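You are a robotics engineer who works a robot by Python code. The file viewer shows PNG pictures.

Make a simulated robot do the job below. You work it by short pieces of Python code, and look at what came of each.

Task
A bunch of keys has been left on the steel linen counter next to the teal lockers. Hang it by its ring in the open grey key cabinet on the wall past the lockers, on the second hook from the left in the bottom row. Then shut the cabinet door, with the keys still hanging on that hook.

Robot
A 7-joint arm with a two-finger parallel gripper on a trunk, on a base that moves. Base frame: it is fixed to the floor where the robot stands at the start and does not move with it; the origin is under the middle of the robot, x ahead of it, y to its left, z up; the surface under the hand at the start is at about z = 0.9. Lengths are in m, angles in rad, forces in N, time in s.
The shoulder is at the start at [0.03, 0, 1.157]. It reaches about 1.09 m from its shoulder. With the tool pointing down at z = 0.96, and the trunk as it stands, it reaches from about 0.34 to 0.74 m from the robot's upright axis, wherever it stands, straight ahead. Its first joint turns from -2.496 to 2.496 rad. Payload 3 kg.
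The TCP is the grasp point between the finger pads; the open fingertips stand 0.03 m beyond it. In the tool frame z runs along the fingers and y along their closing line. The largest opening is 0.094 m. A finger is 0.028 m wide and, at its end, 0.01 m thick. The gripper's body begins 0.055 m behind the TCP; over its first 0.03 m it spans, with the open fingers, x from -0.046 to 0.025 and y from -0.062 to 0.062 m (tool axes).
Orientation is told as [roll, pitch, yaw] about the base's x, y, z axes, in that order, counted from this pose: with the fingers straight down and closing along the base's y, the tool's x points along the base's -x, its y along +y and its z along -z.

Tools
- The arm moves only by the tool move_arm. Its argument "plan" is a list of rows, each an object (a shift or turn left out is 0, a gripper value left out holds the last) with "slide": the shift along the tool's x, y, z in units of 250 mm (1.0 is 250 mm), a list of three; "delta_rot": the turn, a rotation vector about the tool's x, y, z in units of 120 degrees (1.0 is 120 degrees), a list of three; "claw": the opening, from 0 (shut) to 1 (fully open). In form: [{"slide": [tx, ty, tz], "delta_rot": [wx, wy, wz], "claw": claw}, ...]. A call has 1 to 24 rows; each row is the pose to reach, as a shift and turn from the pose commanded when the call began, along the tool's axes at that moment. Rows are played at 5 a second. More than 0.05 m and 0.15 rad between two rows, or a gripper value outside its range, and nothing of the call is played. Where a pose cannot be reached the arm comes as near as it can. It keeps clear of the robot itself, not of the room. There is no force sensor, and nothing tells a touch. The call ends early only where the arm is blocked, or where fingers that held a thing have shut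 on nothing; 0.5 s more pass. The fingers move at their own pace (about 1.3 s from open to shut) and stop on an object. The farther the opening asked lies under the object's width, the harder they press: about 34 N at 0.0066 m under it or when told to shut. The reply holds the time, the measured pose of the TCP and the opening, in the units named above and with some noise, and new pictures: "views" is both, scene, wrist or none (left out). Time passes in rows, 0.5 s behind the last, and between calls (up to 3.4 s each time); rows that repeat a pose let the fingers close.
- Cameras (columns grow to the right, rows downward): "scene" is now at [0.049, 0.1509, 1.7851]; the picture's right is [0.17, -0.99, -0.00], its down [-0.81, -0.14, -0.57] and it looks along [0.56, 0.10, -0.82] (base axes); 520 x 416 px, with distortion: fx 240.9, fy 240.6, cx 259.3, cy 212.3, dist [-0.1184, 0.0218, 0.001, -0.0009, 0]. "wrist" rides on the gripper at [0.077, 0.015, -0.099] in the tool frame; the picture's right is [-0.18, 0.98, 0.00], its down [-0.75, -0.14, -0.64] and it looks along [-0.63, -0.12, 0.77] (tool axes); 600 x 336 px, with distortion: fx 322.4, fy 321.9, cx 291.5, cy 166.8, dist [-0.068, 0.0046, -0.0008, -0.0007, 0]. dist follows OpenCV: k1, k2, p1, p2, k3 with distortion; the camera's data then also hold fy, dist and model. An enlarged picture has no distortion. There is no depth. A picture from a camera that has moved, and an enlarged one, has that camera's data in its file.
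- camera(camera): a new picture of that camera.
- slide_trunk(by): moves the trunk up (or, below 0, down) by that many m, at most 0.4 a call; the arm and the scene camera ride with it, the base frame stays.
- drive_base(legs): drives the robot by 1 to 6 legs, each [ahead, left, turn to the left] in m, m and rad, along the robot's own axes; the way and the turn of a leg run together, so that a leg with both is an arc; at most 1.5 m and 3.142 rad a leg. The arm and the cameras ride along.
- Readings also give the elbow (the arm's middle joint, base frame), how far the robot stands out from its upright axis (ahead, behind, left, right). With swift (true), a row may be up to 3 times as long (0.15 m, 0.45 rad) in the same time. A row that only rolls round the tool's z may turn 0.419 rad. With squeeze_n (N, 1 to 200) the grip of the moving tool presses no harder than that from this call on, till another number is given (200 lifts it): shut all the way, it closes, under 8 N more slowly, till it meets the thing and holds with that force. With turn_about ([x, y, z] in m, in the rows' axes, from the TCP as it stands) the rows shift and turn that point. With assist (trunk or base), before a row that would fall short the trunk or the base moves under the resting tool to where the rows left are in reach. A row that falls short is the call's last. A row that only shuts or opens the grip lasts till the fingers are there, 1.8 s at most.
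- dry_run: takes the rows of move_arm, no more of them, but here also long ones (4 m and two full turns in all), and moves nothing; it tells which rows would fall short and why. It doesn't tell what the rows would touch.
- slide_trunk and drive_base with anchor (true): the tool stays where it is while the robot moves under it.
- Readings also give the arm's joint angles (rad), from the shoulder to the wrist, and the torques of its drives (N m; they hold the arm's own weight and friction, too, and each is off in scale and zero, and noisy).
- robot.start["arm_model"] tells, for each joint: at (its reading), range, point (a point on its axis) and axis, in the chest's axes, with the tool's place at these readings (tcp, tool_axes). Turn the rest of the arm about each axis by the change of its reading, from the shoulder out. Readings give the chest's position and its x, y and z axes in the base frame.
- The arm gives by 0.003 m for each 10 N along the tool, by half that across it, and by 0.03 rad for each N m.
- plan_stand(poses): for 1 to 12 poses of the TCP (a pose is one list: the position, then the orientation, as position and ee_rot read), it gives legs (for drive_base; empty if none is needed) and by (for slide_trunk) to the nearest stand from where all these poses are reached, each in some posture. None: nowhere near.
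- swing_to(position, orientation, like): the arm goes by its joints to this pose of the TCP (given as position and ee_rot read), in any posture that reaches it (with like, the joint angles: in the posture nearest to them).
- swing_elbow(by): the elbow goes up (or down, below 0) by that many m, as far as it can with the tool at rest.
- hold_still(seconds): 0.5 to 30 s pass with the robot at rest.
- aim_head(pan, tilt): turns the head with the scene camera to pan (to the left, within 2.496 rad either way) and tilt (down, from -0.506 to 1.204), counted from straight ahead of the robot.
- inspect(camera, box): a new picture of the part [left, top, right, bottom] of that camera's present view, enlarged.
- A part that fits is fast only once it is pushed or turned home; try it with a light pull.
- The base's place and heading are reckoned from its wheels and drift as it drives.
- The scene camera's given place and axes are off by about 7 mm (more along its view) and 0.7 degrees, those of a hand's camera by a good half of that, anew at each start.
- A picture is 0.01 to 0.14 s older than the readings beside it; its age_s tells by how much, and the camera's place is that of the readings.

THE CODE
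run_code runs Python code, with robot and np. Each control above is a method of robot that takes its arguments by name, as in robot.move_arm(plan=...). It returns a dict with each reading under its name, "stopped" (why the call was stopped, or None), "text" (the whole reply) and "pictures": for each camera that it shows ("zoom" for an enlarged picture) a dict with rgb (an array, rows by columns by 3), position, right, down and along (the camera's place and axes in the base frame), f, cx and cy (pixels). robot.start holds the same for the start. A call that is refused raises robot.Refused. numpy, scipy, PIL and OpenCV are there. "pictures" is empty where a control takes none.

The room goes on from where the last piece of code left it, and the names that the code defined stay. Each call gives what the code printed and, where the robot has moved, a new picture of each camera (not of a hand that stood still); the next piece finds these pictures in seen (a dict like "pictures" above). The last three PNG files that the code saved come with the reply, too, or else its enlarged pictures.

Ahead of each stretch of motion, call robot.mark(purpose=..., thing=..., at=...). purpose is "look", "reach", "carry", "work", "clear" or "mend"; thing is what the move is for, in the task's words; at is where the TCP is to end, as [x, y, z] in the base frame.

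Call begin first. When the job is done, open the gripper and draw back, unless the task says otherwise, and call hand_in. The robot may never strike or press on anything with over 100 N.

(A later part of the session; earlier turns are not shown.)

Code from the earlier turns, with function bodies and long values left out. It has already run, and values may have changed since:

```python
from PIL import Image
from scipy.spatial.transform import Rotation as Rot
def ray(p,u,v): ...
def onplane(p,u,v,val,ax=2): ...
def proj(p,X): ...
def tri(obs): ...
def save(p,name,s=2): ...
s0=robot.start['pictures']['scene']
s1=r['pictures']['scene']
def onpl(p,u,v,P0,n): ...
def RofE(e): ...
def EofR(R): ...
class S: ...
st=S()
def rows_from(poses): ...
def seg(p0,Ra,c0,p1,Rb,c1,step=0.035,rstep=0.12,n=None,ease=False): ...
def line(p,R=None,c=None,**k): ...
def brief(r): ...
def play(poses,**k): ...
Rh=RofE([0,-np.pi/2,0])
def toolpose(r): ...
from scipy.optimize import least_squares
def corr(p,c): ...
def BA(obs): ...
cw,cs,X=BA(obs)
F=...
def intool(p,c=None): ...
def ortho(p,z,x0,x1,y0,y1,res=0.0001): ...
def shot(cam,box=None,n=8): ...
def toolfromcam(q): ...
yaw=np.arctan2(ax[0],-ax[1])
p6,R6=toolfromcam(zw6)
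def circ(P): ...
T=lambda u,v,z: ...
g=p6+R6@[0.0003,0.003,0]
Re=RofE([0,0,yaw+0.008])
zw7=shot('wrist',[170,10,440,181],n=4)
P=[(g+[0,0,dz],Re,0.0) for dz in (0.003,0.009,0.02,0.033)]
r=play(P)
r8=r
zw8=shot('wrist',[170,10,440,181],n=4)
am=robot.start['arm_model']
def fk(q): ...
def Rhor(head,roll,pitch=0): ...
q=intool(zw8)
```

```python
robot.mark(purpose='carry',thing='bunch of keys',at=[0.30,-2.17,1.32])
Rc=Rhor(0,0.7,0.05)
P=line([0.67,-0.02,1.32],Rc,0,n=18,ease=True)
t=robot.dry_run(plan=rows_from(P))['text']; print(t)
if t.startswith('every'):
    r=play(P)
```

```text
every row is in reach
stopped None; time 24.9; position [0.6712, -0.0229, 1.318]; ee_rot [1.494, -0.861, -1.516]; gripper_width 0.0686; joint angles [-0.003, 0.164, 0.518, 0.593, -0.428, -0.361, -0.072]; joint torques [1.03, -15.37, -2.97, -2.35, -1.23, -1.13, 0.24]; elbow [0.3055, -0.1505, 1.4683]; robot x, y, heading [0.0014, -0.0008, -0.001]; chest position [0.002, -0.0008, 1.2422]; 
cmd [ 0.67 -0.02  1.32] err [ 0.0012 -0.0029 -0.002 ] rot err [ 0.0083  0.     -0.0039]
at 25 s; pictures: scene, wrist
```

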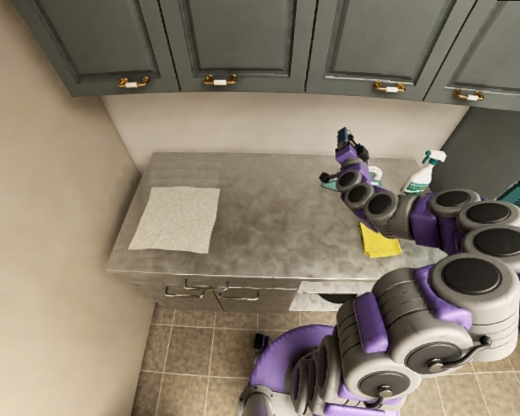

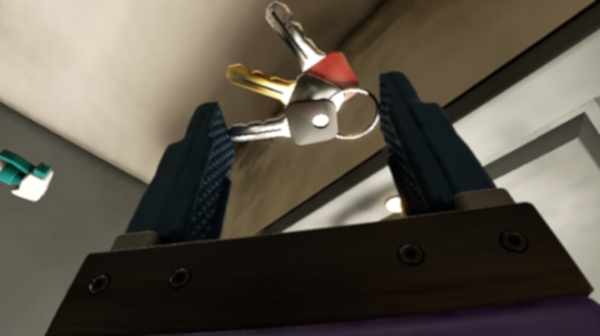

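```python
def Tb(r):
    x,y,h=r['robot x, y, heading']; return np.array([x,y,0]),Rot.from_euler('z',h).as_matrix()
def drive(legs,**k):
    t0,B0=Tb(st.r); r=robot.drive_base(legs=legs,**k); t1,B1=Tb(r)
    if not k.get('anchor'):
        st.p=t1+B1@B0.T@(st.p-t0); st.R=B1@B0.T@st.R
    st.r=r; brief(r); print('cmd',st.p,'err',np.array(r['position'])-st.p); return r
print(r['stands out'])
robot.aim_head(pan=-0.1,tilt=0.55)
r=drive([[0,0,-1.432],[1.12,0.015,0]])
s3=shot('scene',n=4); save(s3,'s3.png')
```

```text
[0.704, 0.265, 0.235, 0.242]
stopped None; time 35.6; position [0.2229, -1.8051, 1.318]; ee_rot [1.497, -0.864, -2.963]; gripper_width 0.0686; joint angles [-0.002, 0.164, 0.518, 0.593, -0.428, -0.361, -0.072]; joint torques [-0.72, -16.25, -2.25, -1.9, -1.18, -1.33, 0.16]; elbow [0.0525, -1.4584, 1.4693]; robot x, y, heading [0.1636, -1.1322, -1.45]; chest position [0.1633, -1.14, 1.241]; 
cmd [ 0.2258 -1.7982  1.32  ] err [-0.0029 -0.0069 -0.002 ]
at 36 s; pictures: scene, wrist, s3.png
```

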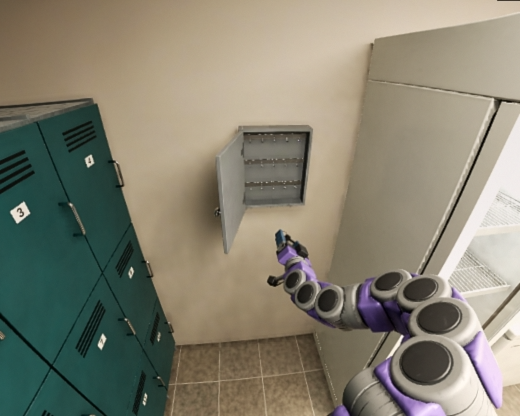

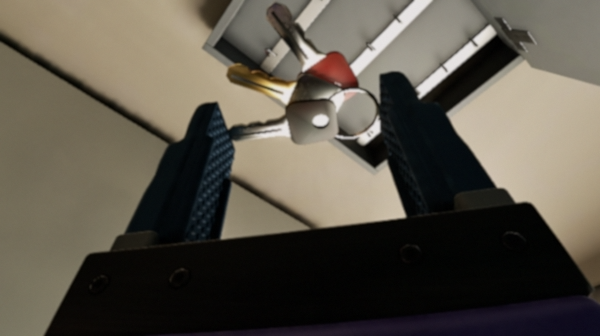

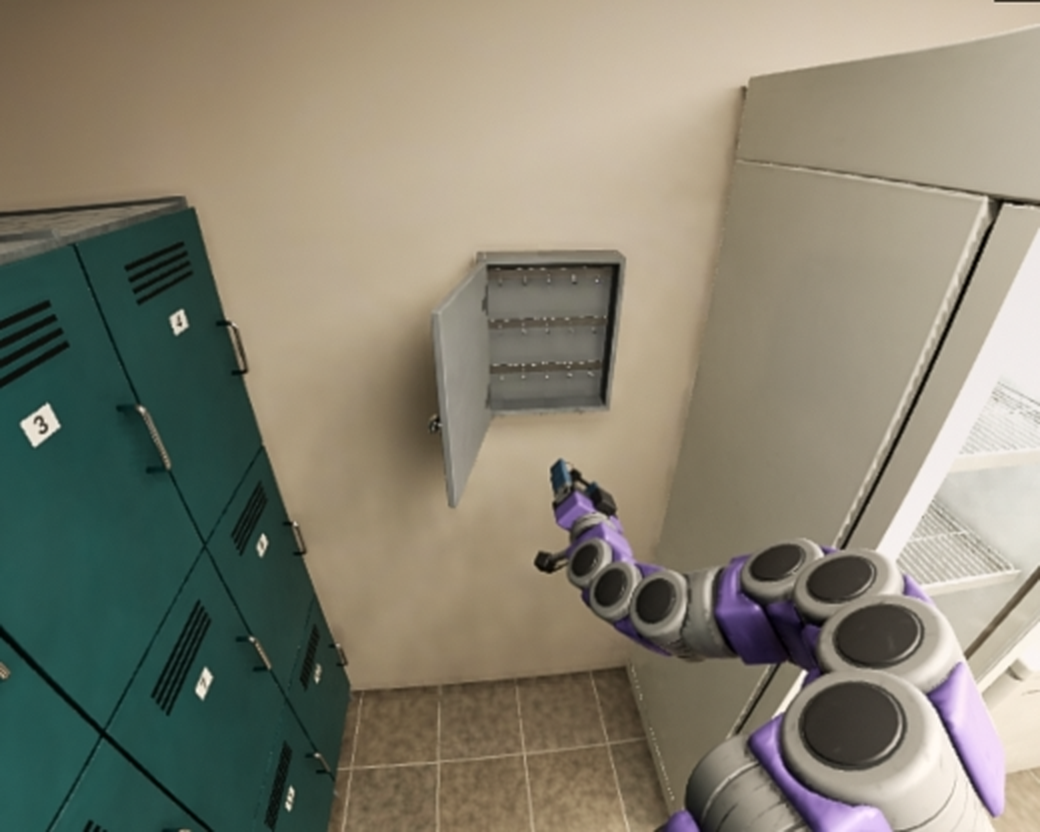

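```python
r9=st.r
zc3=shot('scene',[180,118,355,258],n=6); save(zc3,'zc3.png')
zh3=shot('scene',[240,170,290,210],n=6); save(zh3,'zh3.png')
zw9=shot('wrist',[190,0,550,200],n=6); save(zw9,'zw9.png')
```

```text
at 36 s; pictures: zc3.png, zh3.png, zw9.png
```

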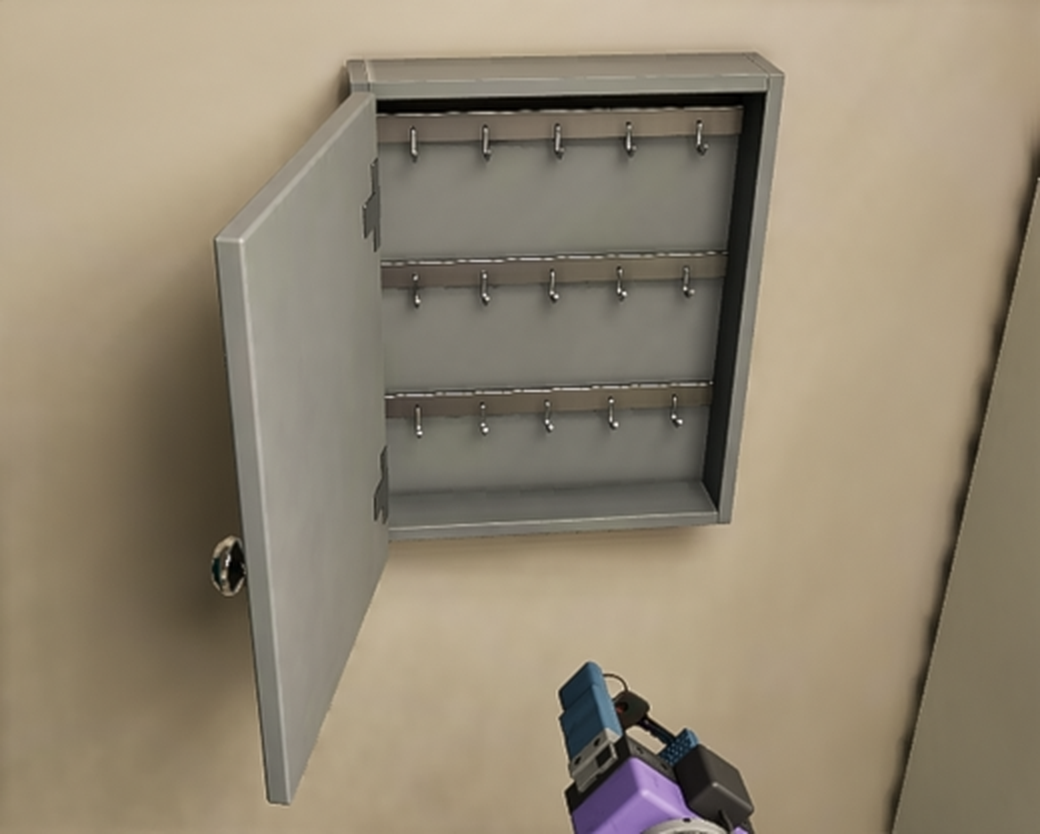

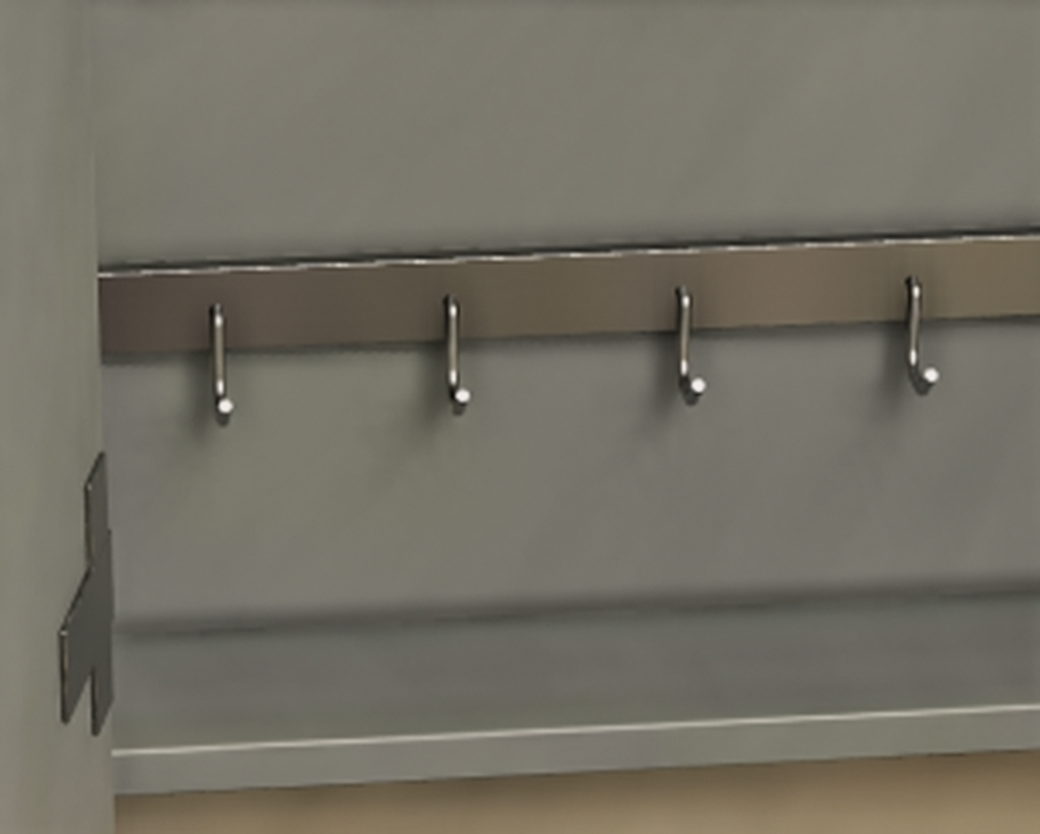

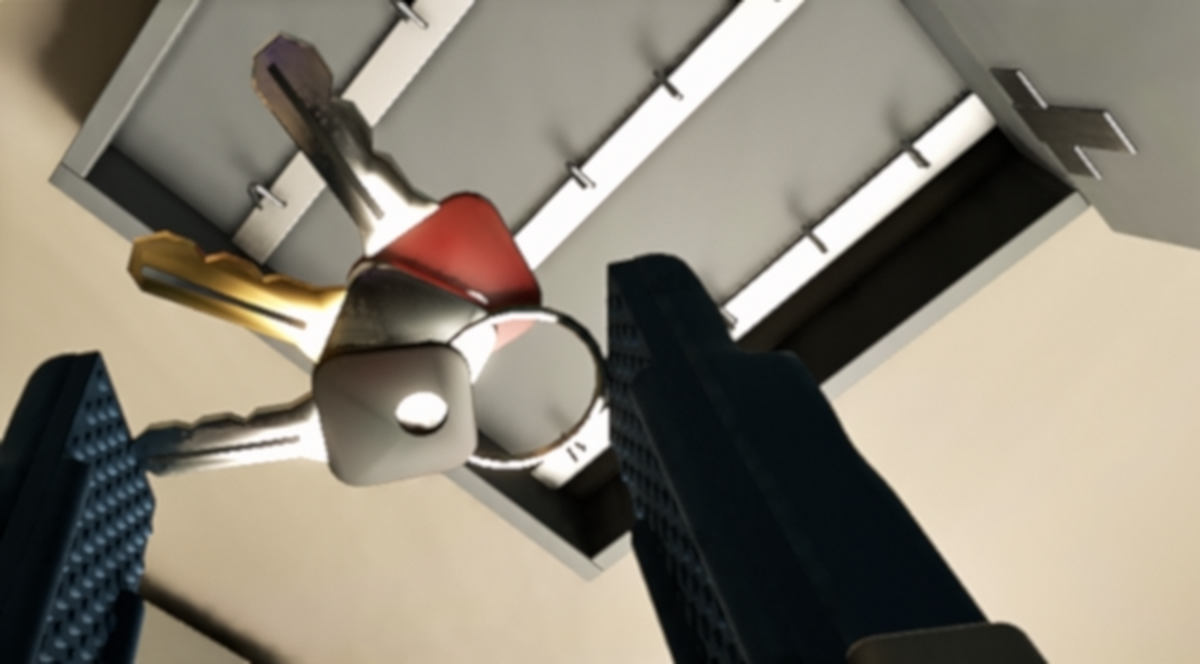

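```python
zh5w=shot('wrist',[245,0,345,76],n=6); save(zh5w,'zh5w.png')
zh5s=shot('scene',[278,174,312,201],n=6); save(zh5s,'zh5s.png')
zg=shot('scene',[268,224,308,256],n=6); save(zg,'zg.png')
S_=corr(zc3,cs); W_=corr(zw9,cw)
t9,B9=Tb(r9)
for nm,(a_,b_) in dict(BR=((731,523),(50,181)),TR=((785,73),(590,580)),TRi=((768,92),(592,558)),BRi=((719,511),(85,178)),t2=((488,156),(826,251)),m2=((487,300),(681,97)),m3=((554,299),(593,186)),t1=((414,158),(927,165)),b5=((678,423),(284,206)),b4=((615,426),(426,26))).items():
    Y,e=tri([(S_,a_[0]/2,a_[1]/2),(W_,b_[0]/2,b_[1]/2)]); print(nm,Y,e,B9.T@(Y-t9))
```

```text
BR [ 0.1126 -2.1769  1.2501] [0.0044, 0.0044] [ 1.0309 -0.1766  1.2501]
TR [ 0.1145 -2.1731  1.6076] [0.006, 0.006] [ 1.0274 -0.1742  1.6076]
TRi [ 0.1257 -2.1706  1.5955] [0.0066, 0.0066] [ 1.0262 -0.1627  1.5955]
BRi [ 0.1238 -2.1757  1.2618] [0.0044, 0.0044] [ 1.0311 -0.1652  1.2618]
t2 [ 0.3161 -2.1628  1.5504] [0.0052, 0.0052] [1.0415 0.0272 1.5504]
m2 [ 0.3159 -2.1618  1.4443] [0.0052, 0.0052] [1.0404 0.0271 1.4443]
m3 [ 0.2663 -2.1678  1.4439] [0.0055, 0.0055] [ 1.0404 -0.0228  1.4439]
t1 [ 0.3673 -2.1561  1.5501] [0.0048, 0.0048] [1.041  0.0788 1.5501]
b5 [ 0.167  -2.1768  1.3402] [0.0078, 0.0078] [ 1.0374 -0.1225  1.3402]
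b4 [ 0.2411 -2.1512  1.3432] [0.0306, 0.0306] [ 1.0209 -0.0458  1.3432]
at 36 s; pictures: zh5w.png, zh5s.png, zg.png
```

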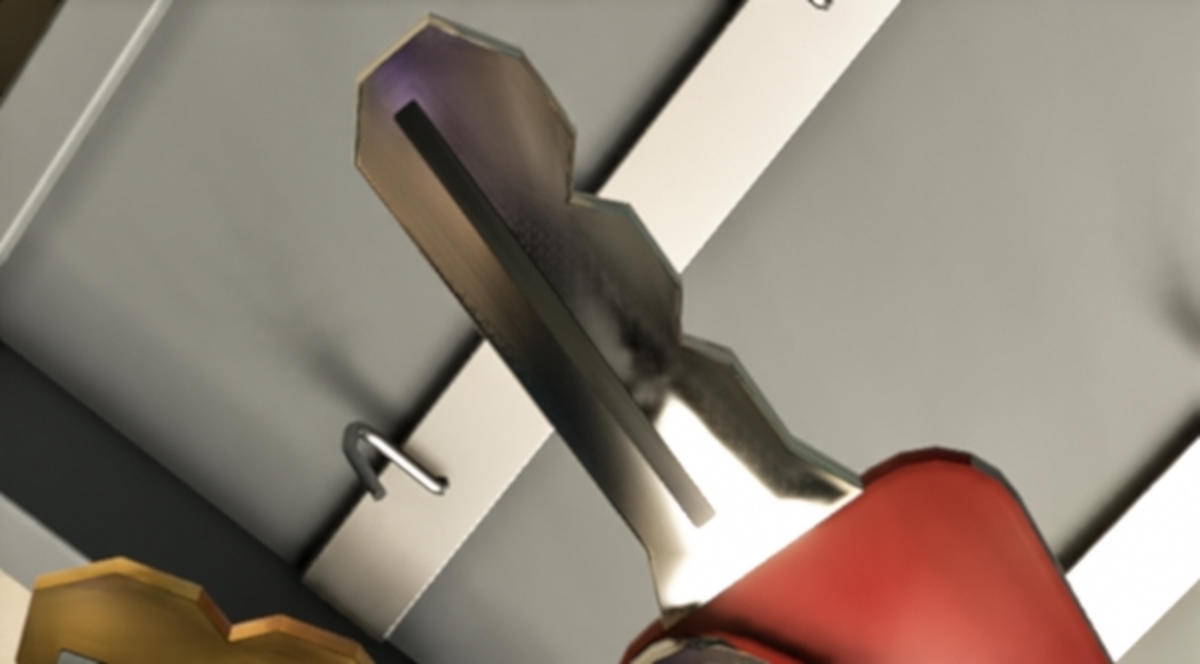

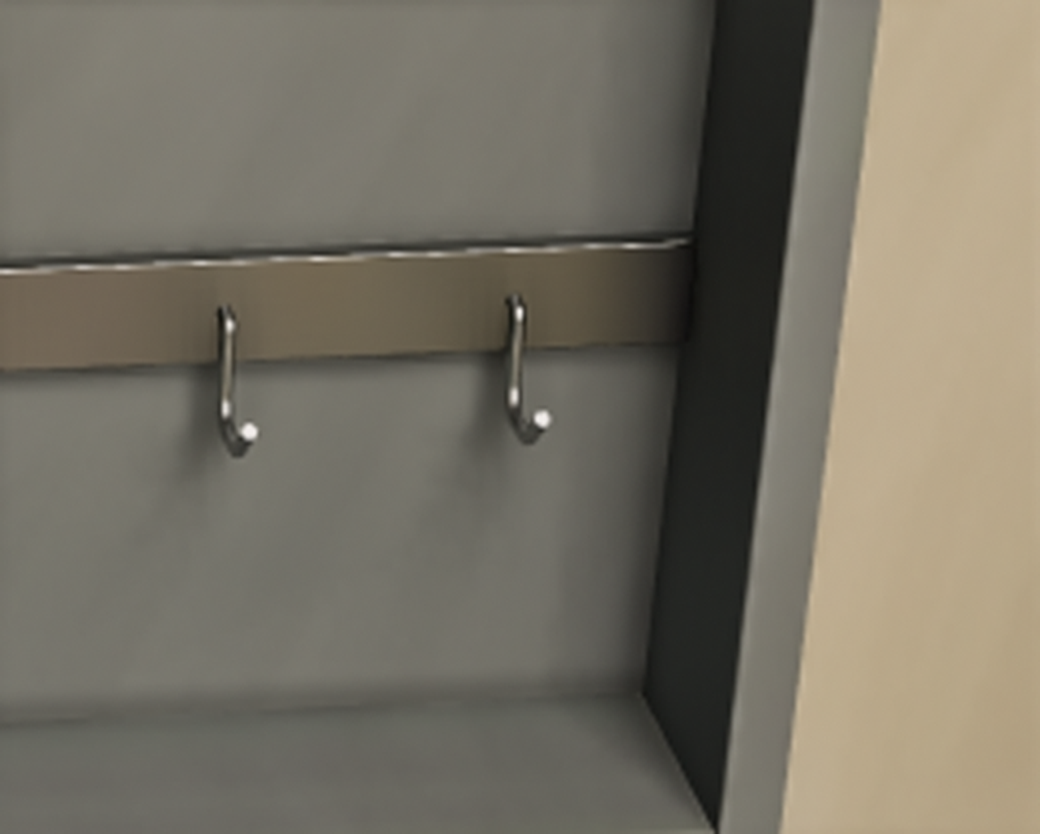

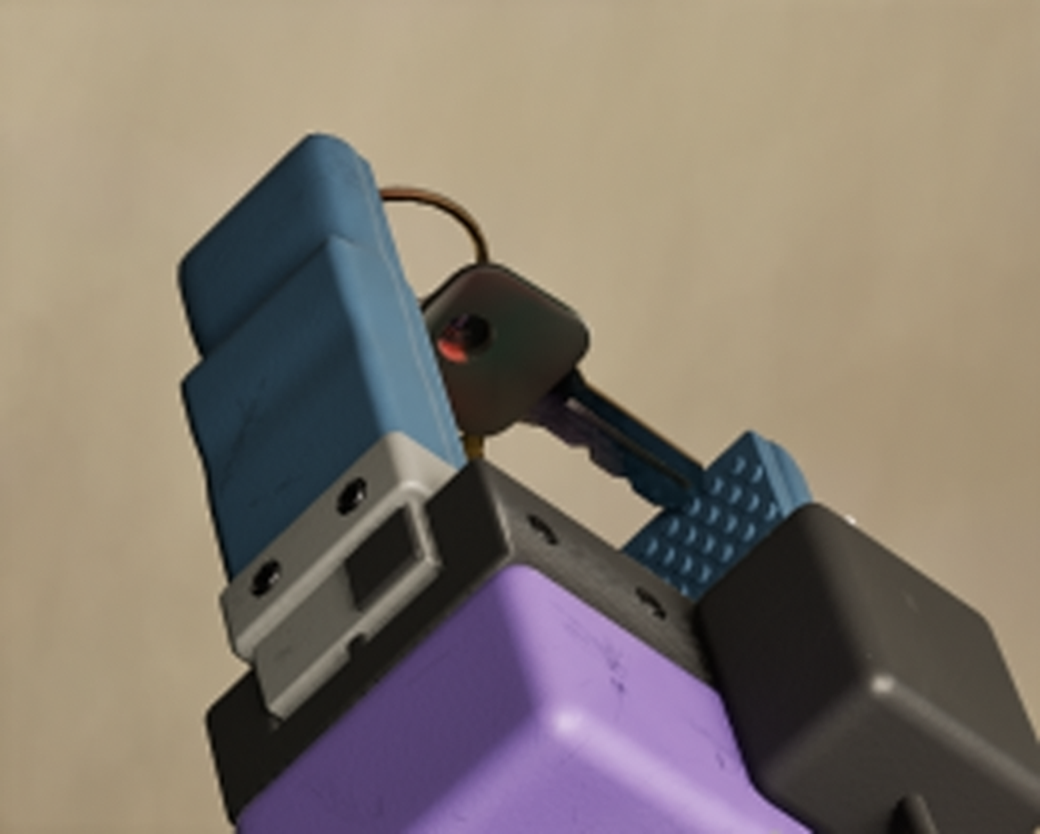

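```python
p9,R9=toolfromcam(zw9); p9b,R9b=toolfromcam(zh5w); print(p9,p9b)
def samepose(lst):
    for k in('position','right','down','along'):
        m=np.mean([p[k] for p in lst],0)
        for p in lst: p[k]=m
samepose([zw9,zh5w]); samepose([zc3,zh3,zh5s,zg,s3]); p9,R9=toolfromcam(zw9)
O={}
def add(nm,*a):
    O.setdefault(nm,[]).extend([(t,p,u/2,v/2) for t,p,u,v in a])
for nm,(a_,b_) in dict(BR=((731,523),(50,181)),TR=((785,73),(590,580)),TRi=((768,92),(592,558)),BRi=((719,511),(85,178)),t2=((485,126),(826,250)),m2=((484,272),(681,96)),m3=((552,270),(593,185)),t1=((413,128),(927,164))).items(): add(nm,('s',zc3,*a_),('w',zw9,*b_))
for nm,(a_,b_) in dict(base5=((513,300),(443,483)),top5=((518,309),(438,489)),back5=((514,412),(362,430)),front5=((529,438),(350,442)),tip5=((542,419),(379,496)),backBR=((644,693),(0,340))).items():
    if nm!='backBR': add(nm,('s',zh5s,*a_),('w',zh5w,*b_))
add('hole',('s',zg,465,337),('w',zw9,421,413))
fingS=[(zg,p9,R9,[-0.0142,-0.0343-0.0014,0.03],752,431)]
def BA2(O,fingS,cw0,verbose=True):
    names=list(O)
    def f(x):
        c1,c2=x[:6],x[6:12]; X_=x[12:].reshape(-1,3)
        res=[(c1[:3]-cw0[:3])/0.002,(c1[3:]-cw0[3:])/0.006,c2[:3]/0.007,c2[3:]/0.01]
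        for wd,pa,a_,pb,b_ in F[:5]:
            res.append((proj(intool(pa,c1),[0.0142,-wd/2-0.00137,0.03])-a_)/pa['f']/0.003)
            res.append((proj(intool(pb,c1),[0.0142,wd/2+0.00137,0.03])-b_)/pb['f']/0.003)
        for zz,p,R,l,u,v in fingS: res.append((proj(corr(zz,c2),p+R@l)-[u/2,v/2])/zz['f']/0.001)
        for i,k in enumerate(names):
            for t,pp,u,v in O[k]: res.append((proj(corr(pp,c1 if t=='w' else c2),X_[i])-[u,v])/pp['f']/(0.002 if t=='w' else 0.001))
        return np.concatenate(res)
    x0=np.concatenate([cw0,np.zeros(6)]+[tri([o[1:] for o in O[k]])[0] for k in names])
    s=least_squares(f,x0,x_scale=0.001); print('cost',s.cost,'cw',s.x[:6],'cs',s.x[6:12])
    return s.x[:6],s.x[6:12],dict(zip(names,s.x[12:].reshape(-1,3)))
cw2,cs2,X2=BA2(O,fingS,cw)
for k in X2: print(k,X2[k],B9.T@(X2[k]-t9))
print('hole in tool',R9.T@(X2['hole']-p9))
print('tcp',B9.T@(p9-t9))
```

```text
[ 0.2207 -1.8047  1.3178] [ 0.2207 -1.8047  1.3178]
cost 5.790119354051536 cw [-0.0048  0.0012  0.0015  0.0029  0.0013 -0.0024] cs [ 0.0022  0.0028 -0.0039 -0.0044 -0.0045 -0.0151]
BR [ 0.1152 -2.1784  1.2506] [ 1.0327 -0.1741  1.2506]
TR [ 0.1178 -2.1754  1.609 ] [ 1.0301 -0.1712  1.609 ]
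TRi [ 0.1288 -2.1729  1.5969] [ 1.0289 -0.1599  1.5969]
BRi [ 0.1265 -2.1772  1.2622] [ 1.033  -0.1628  1.2622]
t2 [ 0.3229 -2.1894  1.5656] [1.0687 0.0308 1.5656]
m2 [ 0.323  -2.1932  1.4554] [1.0725 0.0304 1.4554]
m3 [ 0.2708 -2.201   1.4555] [ 1.0739 -0.0224  1.4555]
t1 [ 0.3754 -2.1813  1.565 ] [1.067  0.0838 1.565 ]
base5 [ 0.167  -2.217   1.3459] [ 1.0773 -0.1273  1.3459]
top5 [ 0.1662 -2.2142  1.3454] [ 1.0744 -0.1278  1.3454]
back5 [ 0.1663 -2.2094  1.3276] [ 1.0697 -0.1271  1.3276]
front5 [ 0.1646 -2.2019  1.3263] [ 1.062  -0.128   1.3263]
tip5 [ 0.163  -2.1917  1.3348] [ 1.0517 -0.1282  1.3348]
hole [ 0.2289 -1.8306  1.3241] [ 0.7012 -0.0193  1.3241]
hole in tool [-0.0025  0.0088  0.0263]
tcp [ 0.6745 -0.0244  1.3178]
at 36 s; pictures: none, as the robot has not moved
```

```python
def saveg(p,name,s=2,g=0.6):
    im=Image.fromarray((255*(p['rgb']/255.)**g).astype(np.uint8)); im.resize((im.width*s,im.height*s),Image.LANCZOS).save(name)
za=shot('scene',[280,229,302,247],n=4); saveg(za,'za.png')
zb=shot('wrist',[195,100,295,156],n=4); saveg(zb,'zb.png',g=0.45)
zc=shot('wrist',[305,80,415,142],n=4); saveg(zc,'zc.png',g=0.5)
samepose([zw9,zh5w,zb,zc]); samepose([zc3,zh3,zh5s,zg,s3,za])
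```

```text
at 36 s; pictures: za.png, zb.png, zc.png
```

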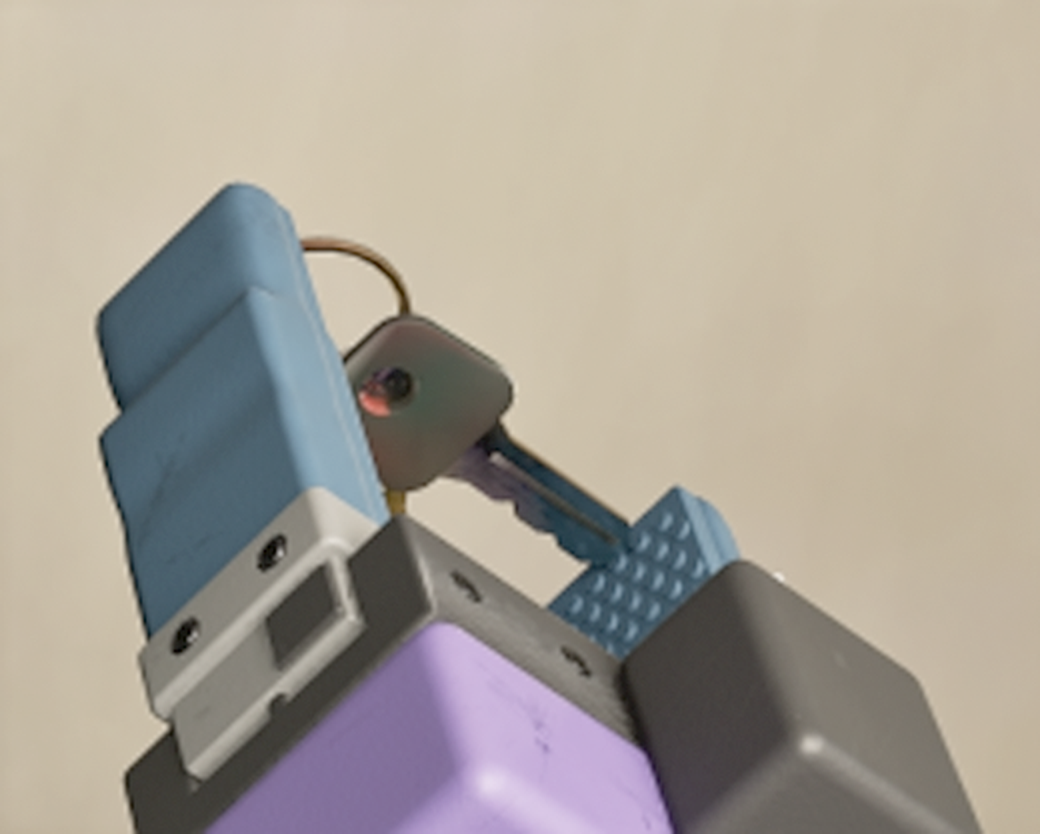

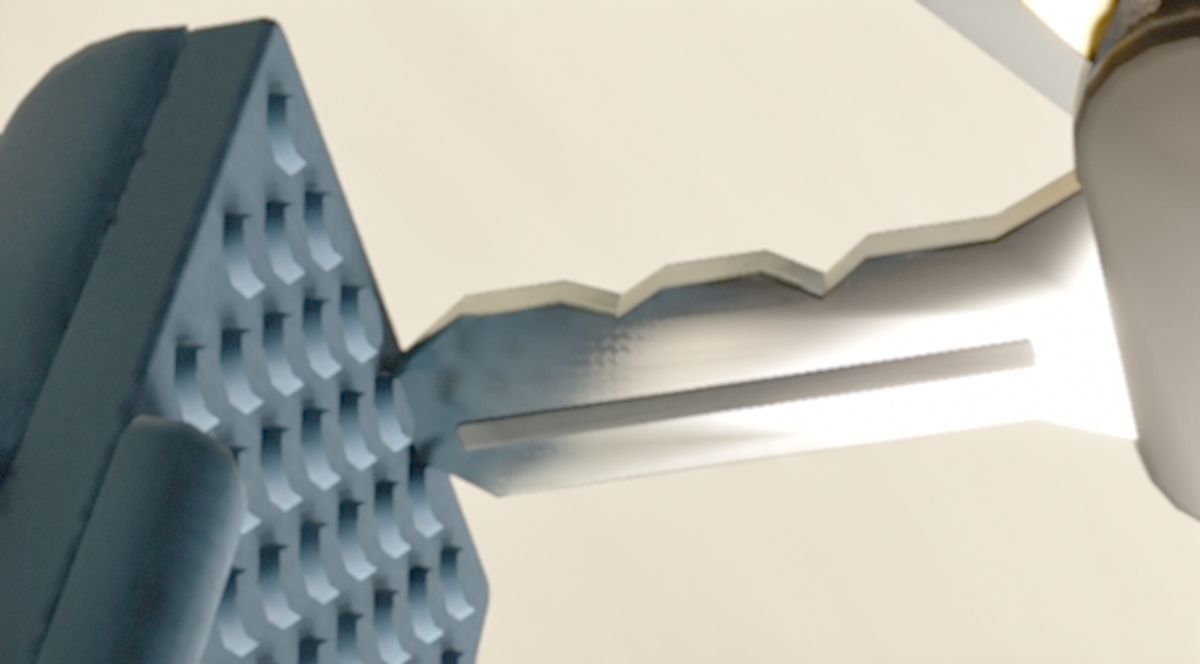

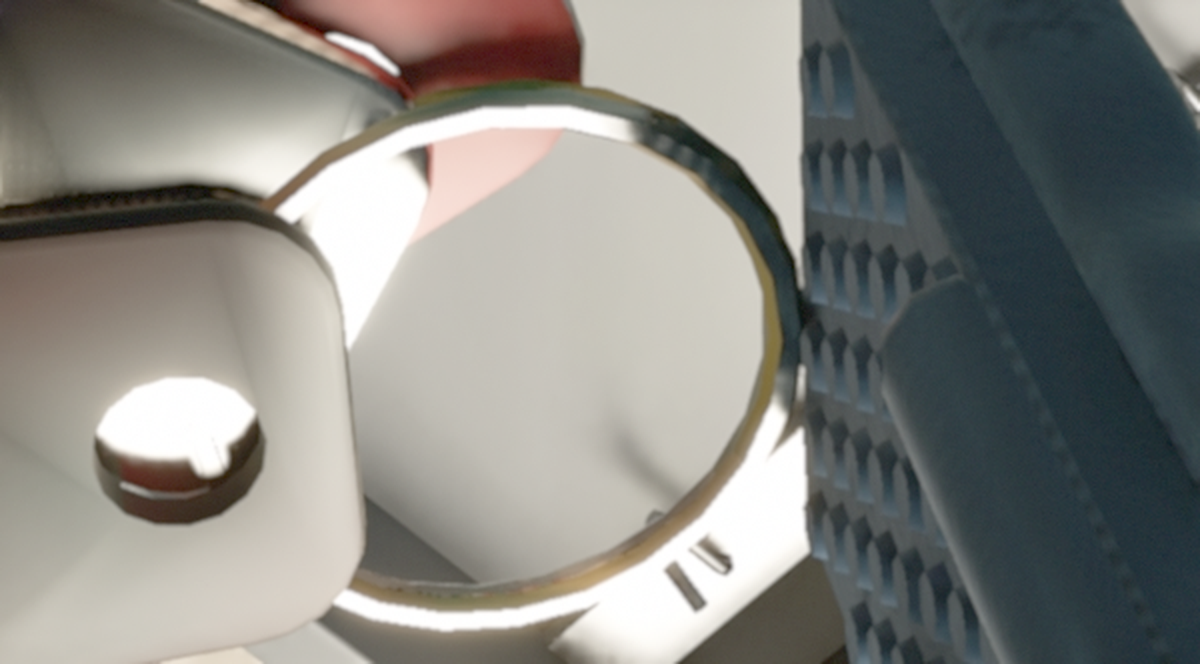

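```python
q=intool(zc,cw2)
cen,rad=circ([onplane(q,u/2,v/2,0.028) for u,v in[(540,81),(650,105),(735,163),(782,230),(803,330),(760,478),(690,550),(450,631),(340,610),(325,155)]]); print(cen,rad)
for nm,(u,v,z) in dict(blk1=(348,345,.027),blk2=(364,530,.027),grey=(428,195,.0305),red=(555,140,.033),red2=(412,243,.033)).items(): print(nm,onplane(q,u/2,v/2,z)[:2]-cen)
S_=corr(zc3,cs2); loc=lambda Y:B9.T@(Y-t9)
for nm,(u,v,z) in dict(dTo=(215,238,1.607),dTi=(241,238,1.607),dBo=(268,803,1.252),dBi=(290,804,1.252),hTo=(355,92,1.607),hTi=(375,93,1.607),hB=(388,558,1.252),cTL=(351,84,1.609),cTR=(785,73,1.609),cTLb=(347,60,1.609),cTRb=(755,52,1.609),cBL=(392,541,1.2506),cBR=(731,523,1.2506),knob=(228,566,1.43),tip1=(419,433,1.3348),tip2=(485,430,1.3348),tip5=(678,423,1.3348)).items(): print(nm,loc(onplane(S_,u/2,v/2,z)))
S_=corr(s3,cs2)
for nm,(u,v,z) in dict(w1=(352,690,0),w2=(625,667,0),f1=(627,672,0),f2=(673,812,0),l1=(352,692,0),l2=(333,830,0)).items(): print(nm,loc(onplane(S_,u/2,v/2,z)))
for x in (0.95,0.98,1.0,1.02,1.04,1.06):
    print(x,robot.dry_run(plan=rows_from(line(t9+B9@[x,0.015,1.31],Rhor(-1.425,0.7,0.0),n=10)))['text'])
```

```text
[-0.0022  0.022 ] 0.013360704329657197
blk1 [ 0.0032 -0.006 ]
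blk2 [-0.0063 -0.0062]
grey [ 0.0077 -0.0018]
red [0.0079 0.0039]
red2 [ 0.0041 -0.0025]
dTo [0.709  0.1928 1.607 ]
dTi [0.7084 0.1806 1.607 ]
dBo [0.7134 0.1915 1.252 ]
dBi [0.7116 0.1782 1.252 ]
hTo [0.9949 0.1237 1.607 ]
hTi [0.9918 0.1108 1.607 ]
hB [0.9932 0.1095 1.252 ]
cTL [1.0084 0.1261 1.609 ]
cTR [ 1.0305 -0.1711  1.609 ]
cTLb [1.0806 0.1282 1.609 ]
cTRb [ 1.098  -0.1678  1.609 ]
cBL [1.0213 0.1055 1.2506]
cBR [ 1.0324 -0.1744  1.2506]
knob [0.7015 0.2005 1.43  ]
tip1 [1.0446 0.0819 1.3348]
tip2 [1.0467 0.0296 1.3348]
tip5 [ 1.05   -0.126   1.3348]
w1 [1.0807 0.6733 0.    ]
w2 [ 1.1043 -0.4086  0.    ]
f1 [ 1.0819 -0.4112  0.    ]
f2 [ 0.5712 -0.4384  0.    ]
l1 [1.0724 0.6718 0.    ]
l2 [0.6018 0.6522 0.    ]
0.95 every row is in reach
0.98 every row is in reach
1.0 would fall short: row 10 (row 10: the arm can't take that pose from this posture; short by 0.007 m and 0.0 rad; no clear posture reaches the last pose from here; it does with the base 0.1 m ahead and 0.0 to the left; with assist the robot looks for a place from which the rows are in reach)
1.02 would fall short: row 10 (row 10: the arm can't take that pose from this posture; short by 0.028 m and 0.0 rad; no clear posture reaches the last pose from here; it does with the base 0.1 m ahead and 0.0 to the left; with assist the robot looks for a place from which the rows are in reach)
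1.04 would fall short: row 9, 10 (row 9: the arm can't take that pose from this posture; short by 0.011 m and 0.0 rad; no clear posture reaches the last pose from here; it does with the base 0.1 m ahead and 0.0 to the left; with assist the robot looks for a place from which the rows are in reach)
1.06 would fall short: row 9, 10 (row 9: the arm can't take that pose from this posture; short by 0.03 m and 0.0 rad; no clear posture reaches the last pose from here; it does with the base 0.1 m ahead and 0.0 to the left; with assist the robot looks for a place from which the rows are in reach)
at 36 s; pictures: scene, wrist
```

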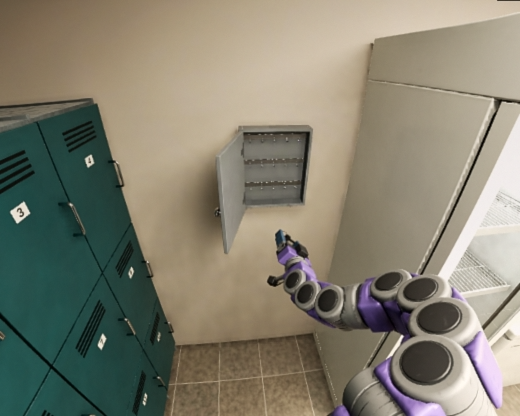

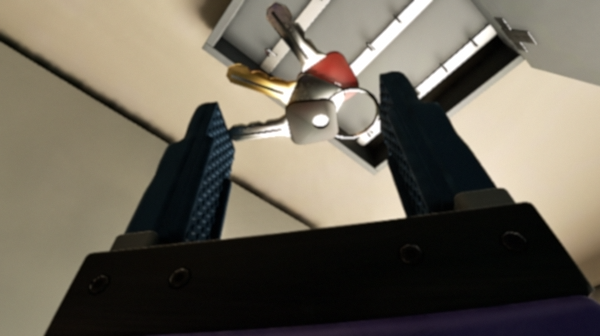

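```python
hd=-1.45+0.028; fw=np.array([np.cos(hd),np.sin(hd),0]); lf=np.array([-np.sin(hd),np.cos(hd),0]); up=np.array([0,0,1.])
S_=corr(zh3,cs2); b5=X2['base5']
for nm,(u,v,d) in dict(base=(451,299,0),railT=(451,261,0),railB=(451,340,0),junc=(451,619,-0.003),fr=(451,735,0.048),frb=(451,778,0.048)).items(): print(nm,loc(onpl(S_,u/2,v/2,b5-fw*d,fw)))
# hook 5 profile from the wrist view alone, in its own upright plane
W_=corr(zh5w,cw2); S5=corr(zh5s,cs2)
for nm,(u,v) in dict(base=(443,483),top=(438,489),back=(362,430),front=(350,442),tip=(379,496)).items():
    Y=onpl(W_,u/2,v/2,b5,lf)-b5; print(nm,-Y@fw,Y[2])
# key tips in the tool frame
q=intool(zw9,cw2)
for nm,(u,v,z) in dict(yel1=(128,268,.030),yel2=(135,240,.030),red1=(256,55,.0325),red2=(283,33,.0325),blk=(135,448,.0275)).items():
    Y=onplane(q,u/2,v/2,z)[:2]-cen; print(nm,Y,np.linalg.norm(Y),np.degrees(np.arctan2(Y[0],-Y[1])))
```

```text
base [1.0729 0.0295 1.3455]
railT [1.0729 0.0296 1.3547]
railB [1.0729 0.0293 1.3354]
junc [1.0759 0.0279 1.2624]
fr [1.0248 0.0325 1.2612]
frb [1.0248 0.0323 1.2501]
base 0.0008072486717181523 -0.00014979696551464805
top 0.005047669623382206 -0.000812785714600528
back 0.006127314024296566 -0.018081612939111036
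front 0.014948343855417148 -0.019475326083448596
tip 0.02705447096782537 -0.011314646971519515
yel1 [ 0.0275 -0.0499] 0.05699997066813912 28.853913369147264
yel2 [ 0.0311 -0.0478] 0.05702270428315598 33.03072912012012
red1 [ 0.0496 -0.0272] 0.056548147974192525 61.2888519766279
red2 [ 0.0514 -0.0235] 0.056462065956235694 65.44887725007179
blk [ 0.001 -0.057] 0.056975725657406974 0.9578344242583292
at 36 s; pictures: none, as the robot has not moved
```

```python
Ri=Rhor(hd,np.radians(37),np.radians(24)); cT=np.array([-0.0022,0.022,0.028])
base2=t9+B9@[1.073,0.0296,1.3455]
def tcp_for(d,z,l=0,R=None): return base2-fw*d+up*z+lf*l-(Ri if R is None else R)@cT
for D in (0.11,0.14):
    sh=B9@[-D,0,0]
    P_=line(tcp_for(0.09,0.0)+sh,Ri,n=4)+[(tcp_for(0.0186,-0.027)+sh,Ri,0)]
    Rd=Rhor(hd-0.15,np.radians(37),np.radians(24))
    for x,y in((0.8,0.02),(0.68,0.1),(0.675,0.18),(0.69,0.24),(0.74,0.22),(0.75,0.05),(0.86,-0.1),(1.0,-0.14)):
        P_.append((t9+B9@[x,y,1.35]+sh,Rd,0))
    print(D,robot.dry_run(plan=rows_from(P_))['text'])
```

```text
0.11 would fall short: row 8 (row 8: the arm would meet the robot's body; short by 0.031 m and 0.0 rad; another posture of the arm reaches the last pose; with assist the robot looks for a place from which the rows are in reach)
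0.14 every row is in reach
at 36 s; pictures: scene, wrist
```

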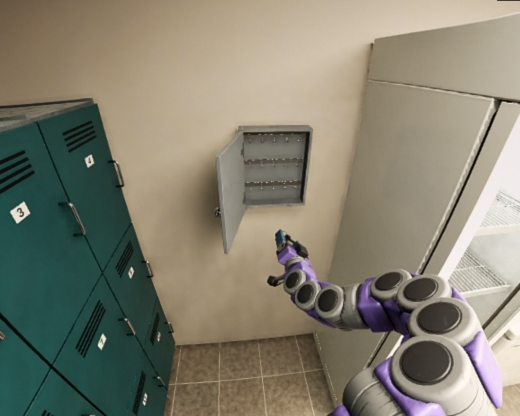

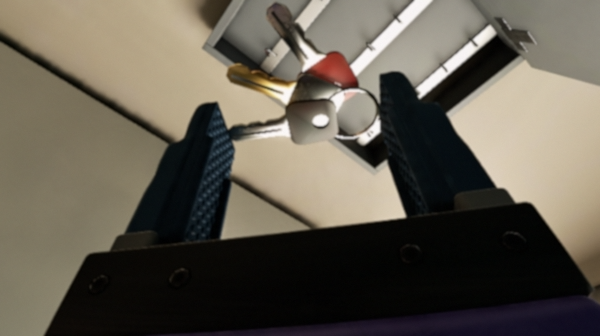

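```python
robot.mark(purpose='carry',thing='bunch of keys',at=tcp_for(0.0186,-0.027).tolist())
r=drive([[0.12,0.015,0]])
pm,Rm=toolfromcam(shot('wrist',n=6)); print(pm,st.p); st.p,st.R=pm,Rm
P=line(tcp_for(0.08,-0.008,0.012),Ri,0,n=11,ease=True)
t=robot.dry_run(plan=rows_from(P))['text']; print(t)
if t.startswith('every'):
    r=play(P); r10=r
    zw10=shot('wrist',[190,0,500,174],n=8); saveg(zw10,'zw10.png',g=0.8)
    s10=shot('scene',n=2); u,v=proj(corr(s10,cs2),base2-fw*0.04-up*0.02)
    zs10=shot('scene',[int(u-25),int(v-20),int(u+25),int(v+20)],n=6); saveg(zs10,'zs10.png',g=0.8)
```

```text
stopped None; time 37.2; position [0.2542, -1.9223, 1.3184]; ee_rot [1.497, -0.864, -2.963]; gripper_width 0.0686; joint angles [-0.002, 0.164, 0.518, 0.593, -0.428, -0.361, -0.072]; joint torques [-0.53, -14.8, -2.04, -1.53, -1.17, -1.18, 0.33]; elbow [0.0809, -1.5733, 1.4686]; robot x, y, heading [0.1944, -1.25, -1.444]; chest position [0.1933, -1.2559, 1.2413]; 
cmd [ 0.2606 -1.9156  1.32  ] err [-0.0064 -0.0067 -0.0016]
[ 0.2517 -1.9214  1.3171] [ 0.2606 -1.9156  1.32  ]
every row is in reach
stopped None; time 40.0; position [0.3049, -2.0831, 1.3376]; ee_rot [0.931, -0.822, -2.5]; gripper_width 0.069; joint angles [-0.187, 0.258, 0.162, 0.316, 0.41, -0.028, -0.003]; joint torques [0.04, -21.38, -3.12, -7.36, 0.07, -1.3, 0.25]; elbow [0.2322, -1.6688, 1.5345]; robot x, y, heading [0.1945, -1.2499, -1.444]; chest position [0.1941, -1.2562, 1.2421]; 
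cmd [ 0.3015 -2.084   1.3352] err [0.0034 0.0009 0.0024] rot err [-0.001   0.0046 -0.0042]
at 40 s; pictures: scene, wrist, zw10.png, zs10.png
```

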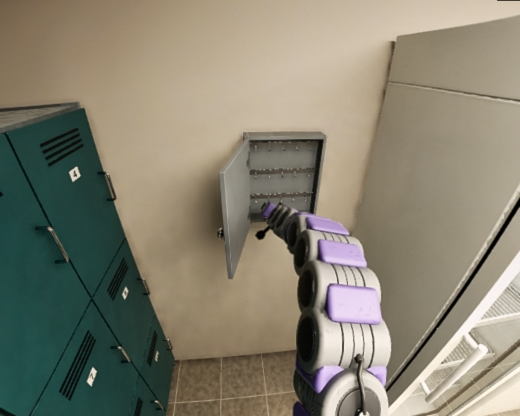

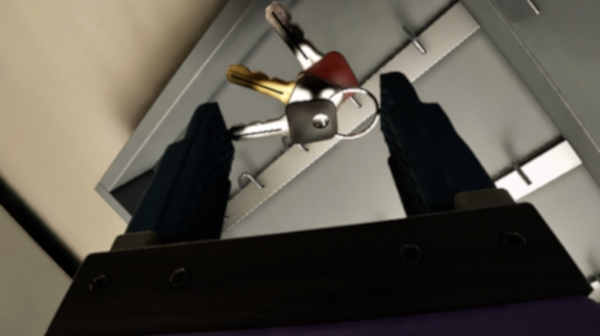

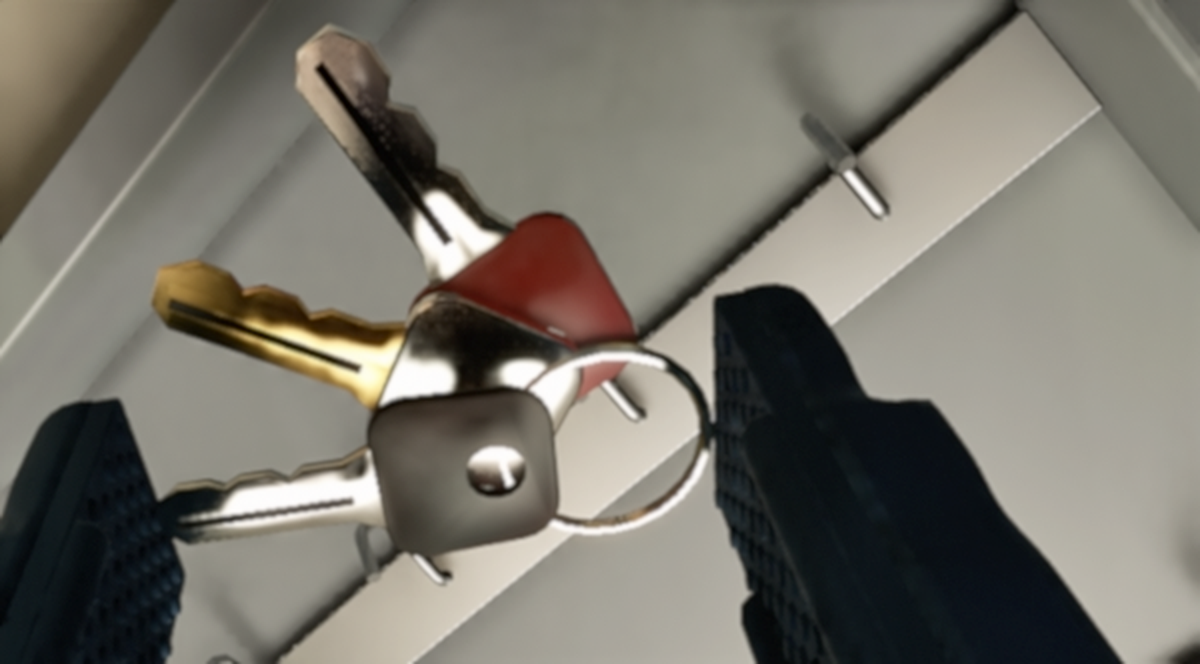

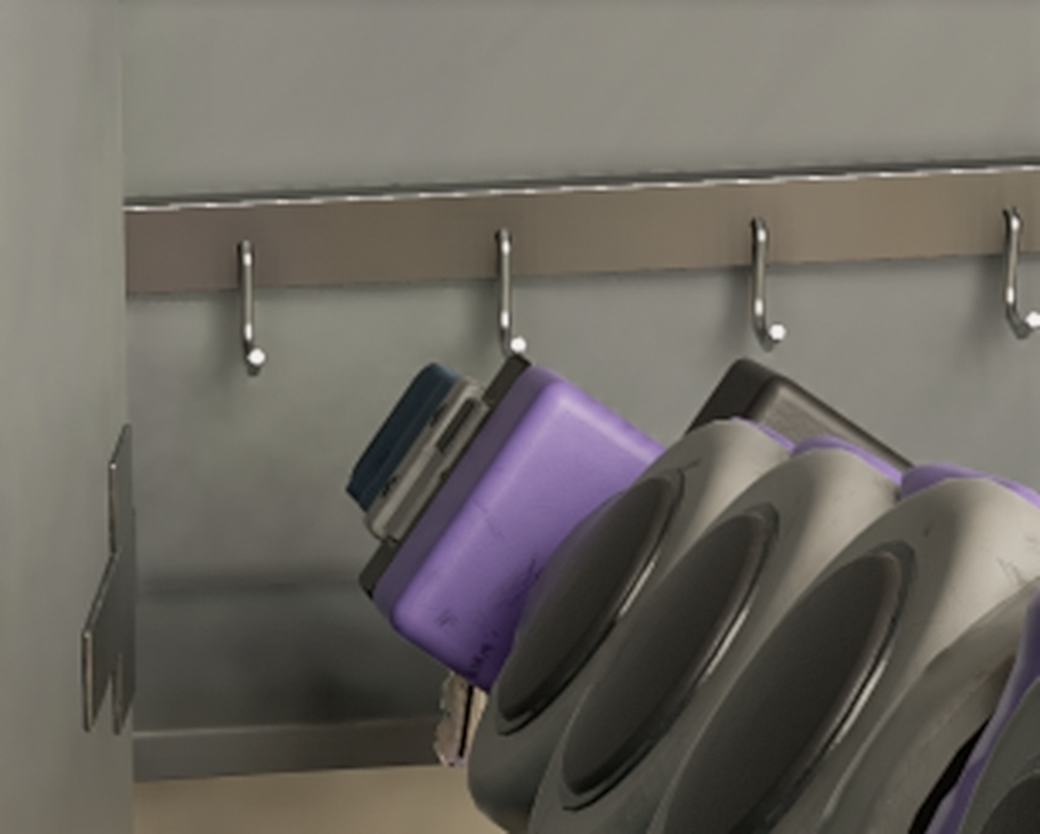

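```python
zA=shot('wrist',[335,0,515,101+20],n=4); saveg(zA,'zA.png',g=0.8)
zB=shot('wrist',[205,110,385,211],n=4); saveg(zB,'zB.png',g=0.8)
zC=shot('wrist',[440,120,600,210],n=4); saveg(zC,'zC.png',g=0.8)
samepose([zw10,zw10,zA,zB,zC]); p10,R10=toolfromcam(zw10); print(p10,p10-st.p,Rot.from_matrix(R10@st.R.T).as_rotvec())
```

```text
[ 0.3027 -2.0836  1.3349] [ 0.0012  0.0004 -0.0003] [ 0.0002  0.003  -0.0035]
at 40 s; pictures: zA.png, zB.png, zC.png
```

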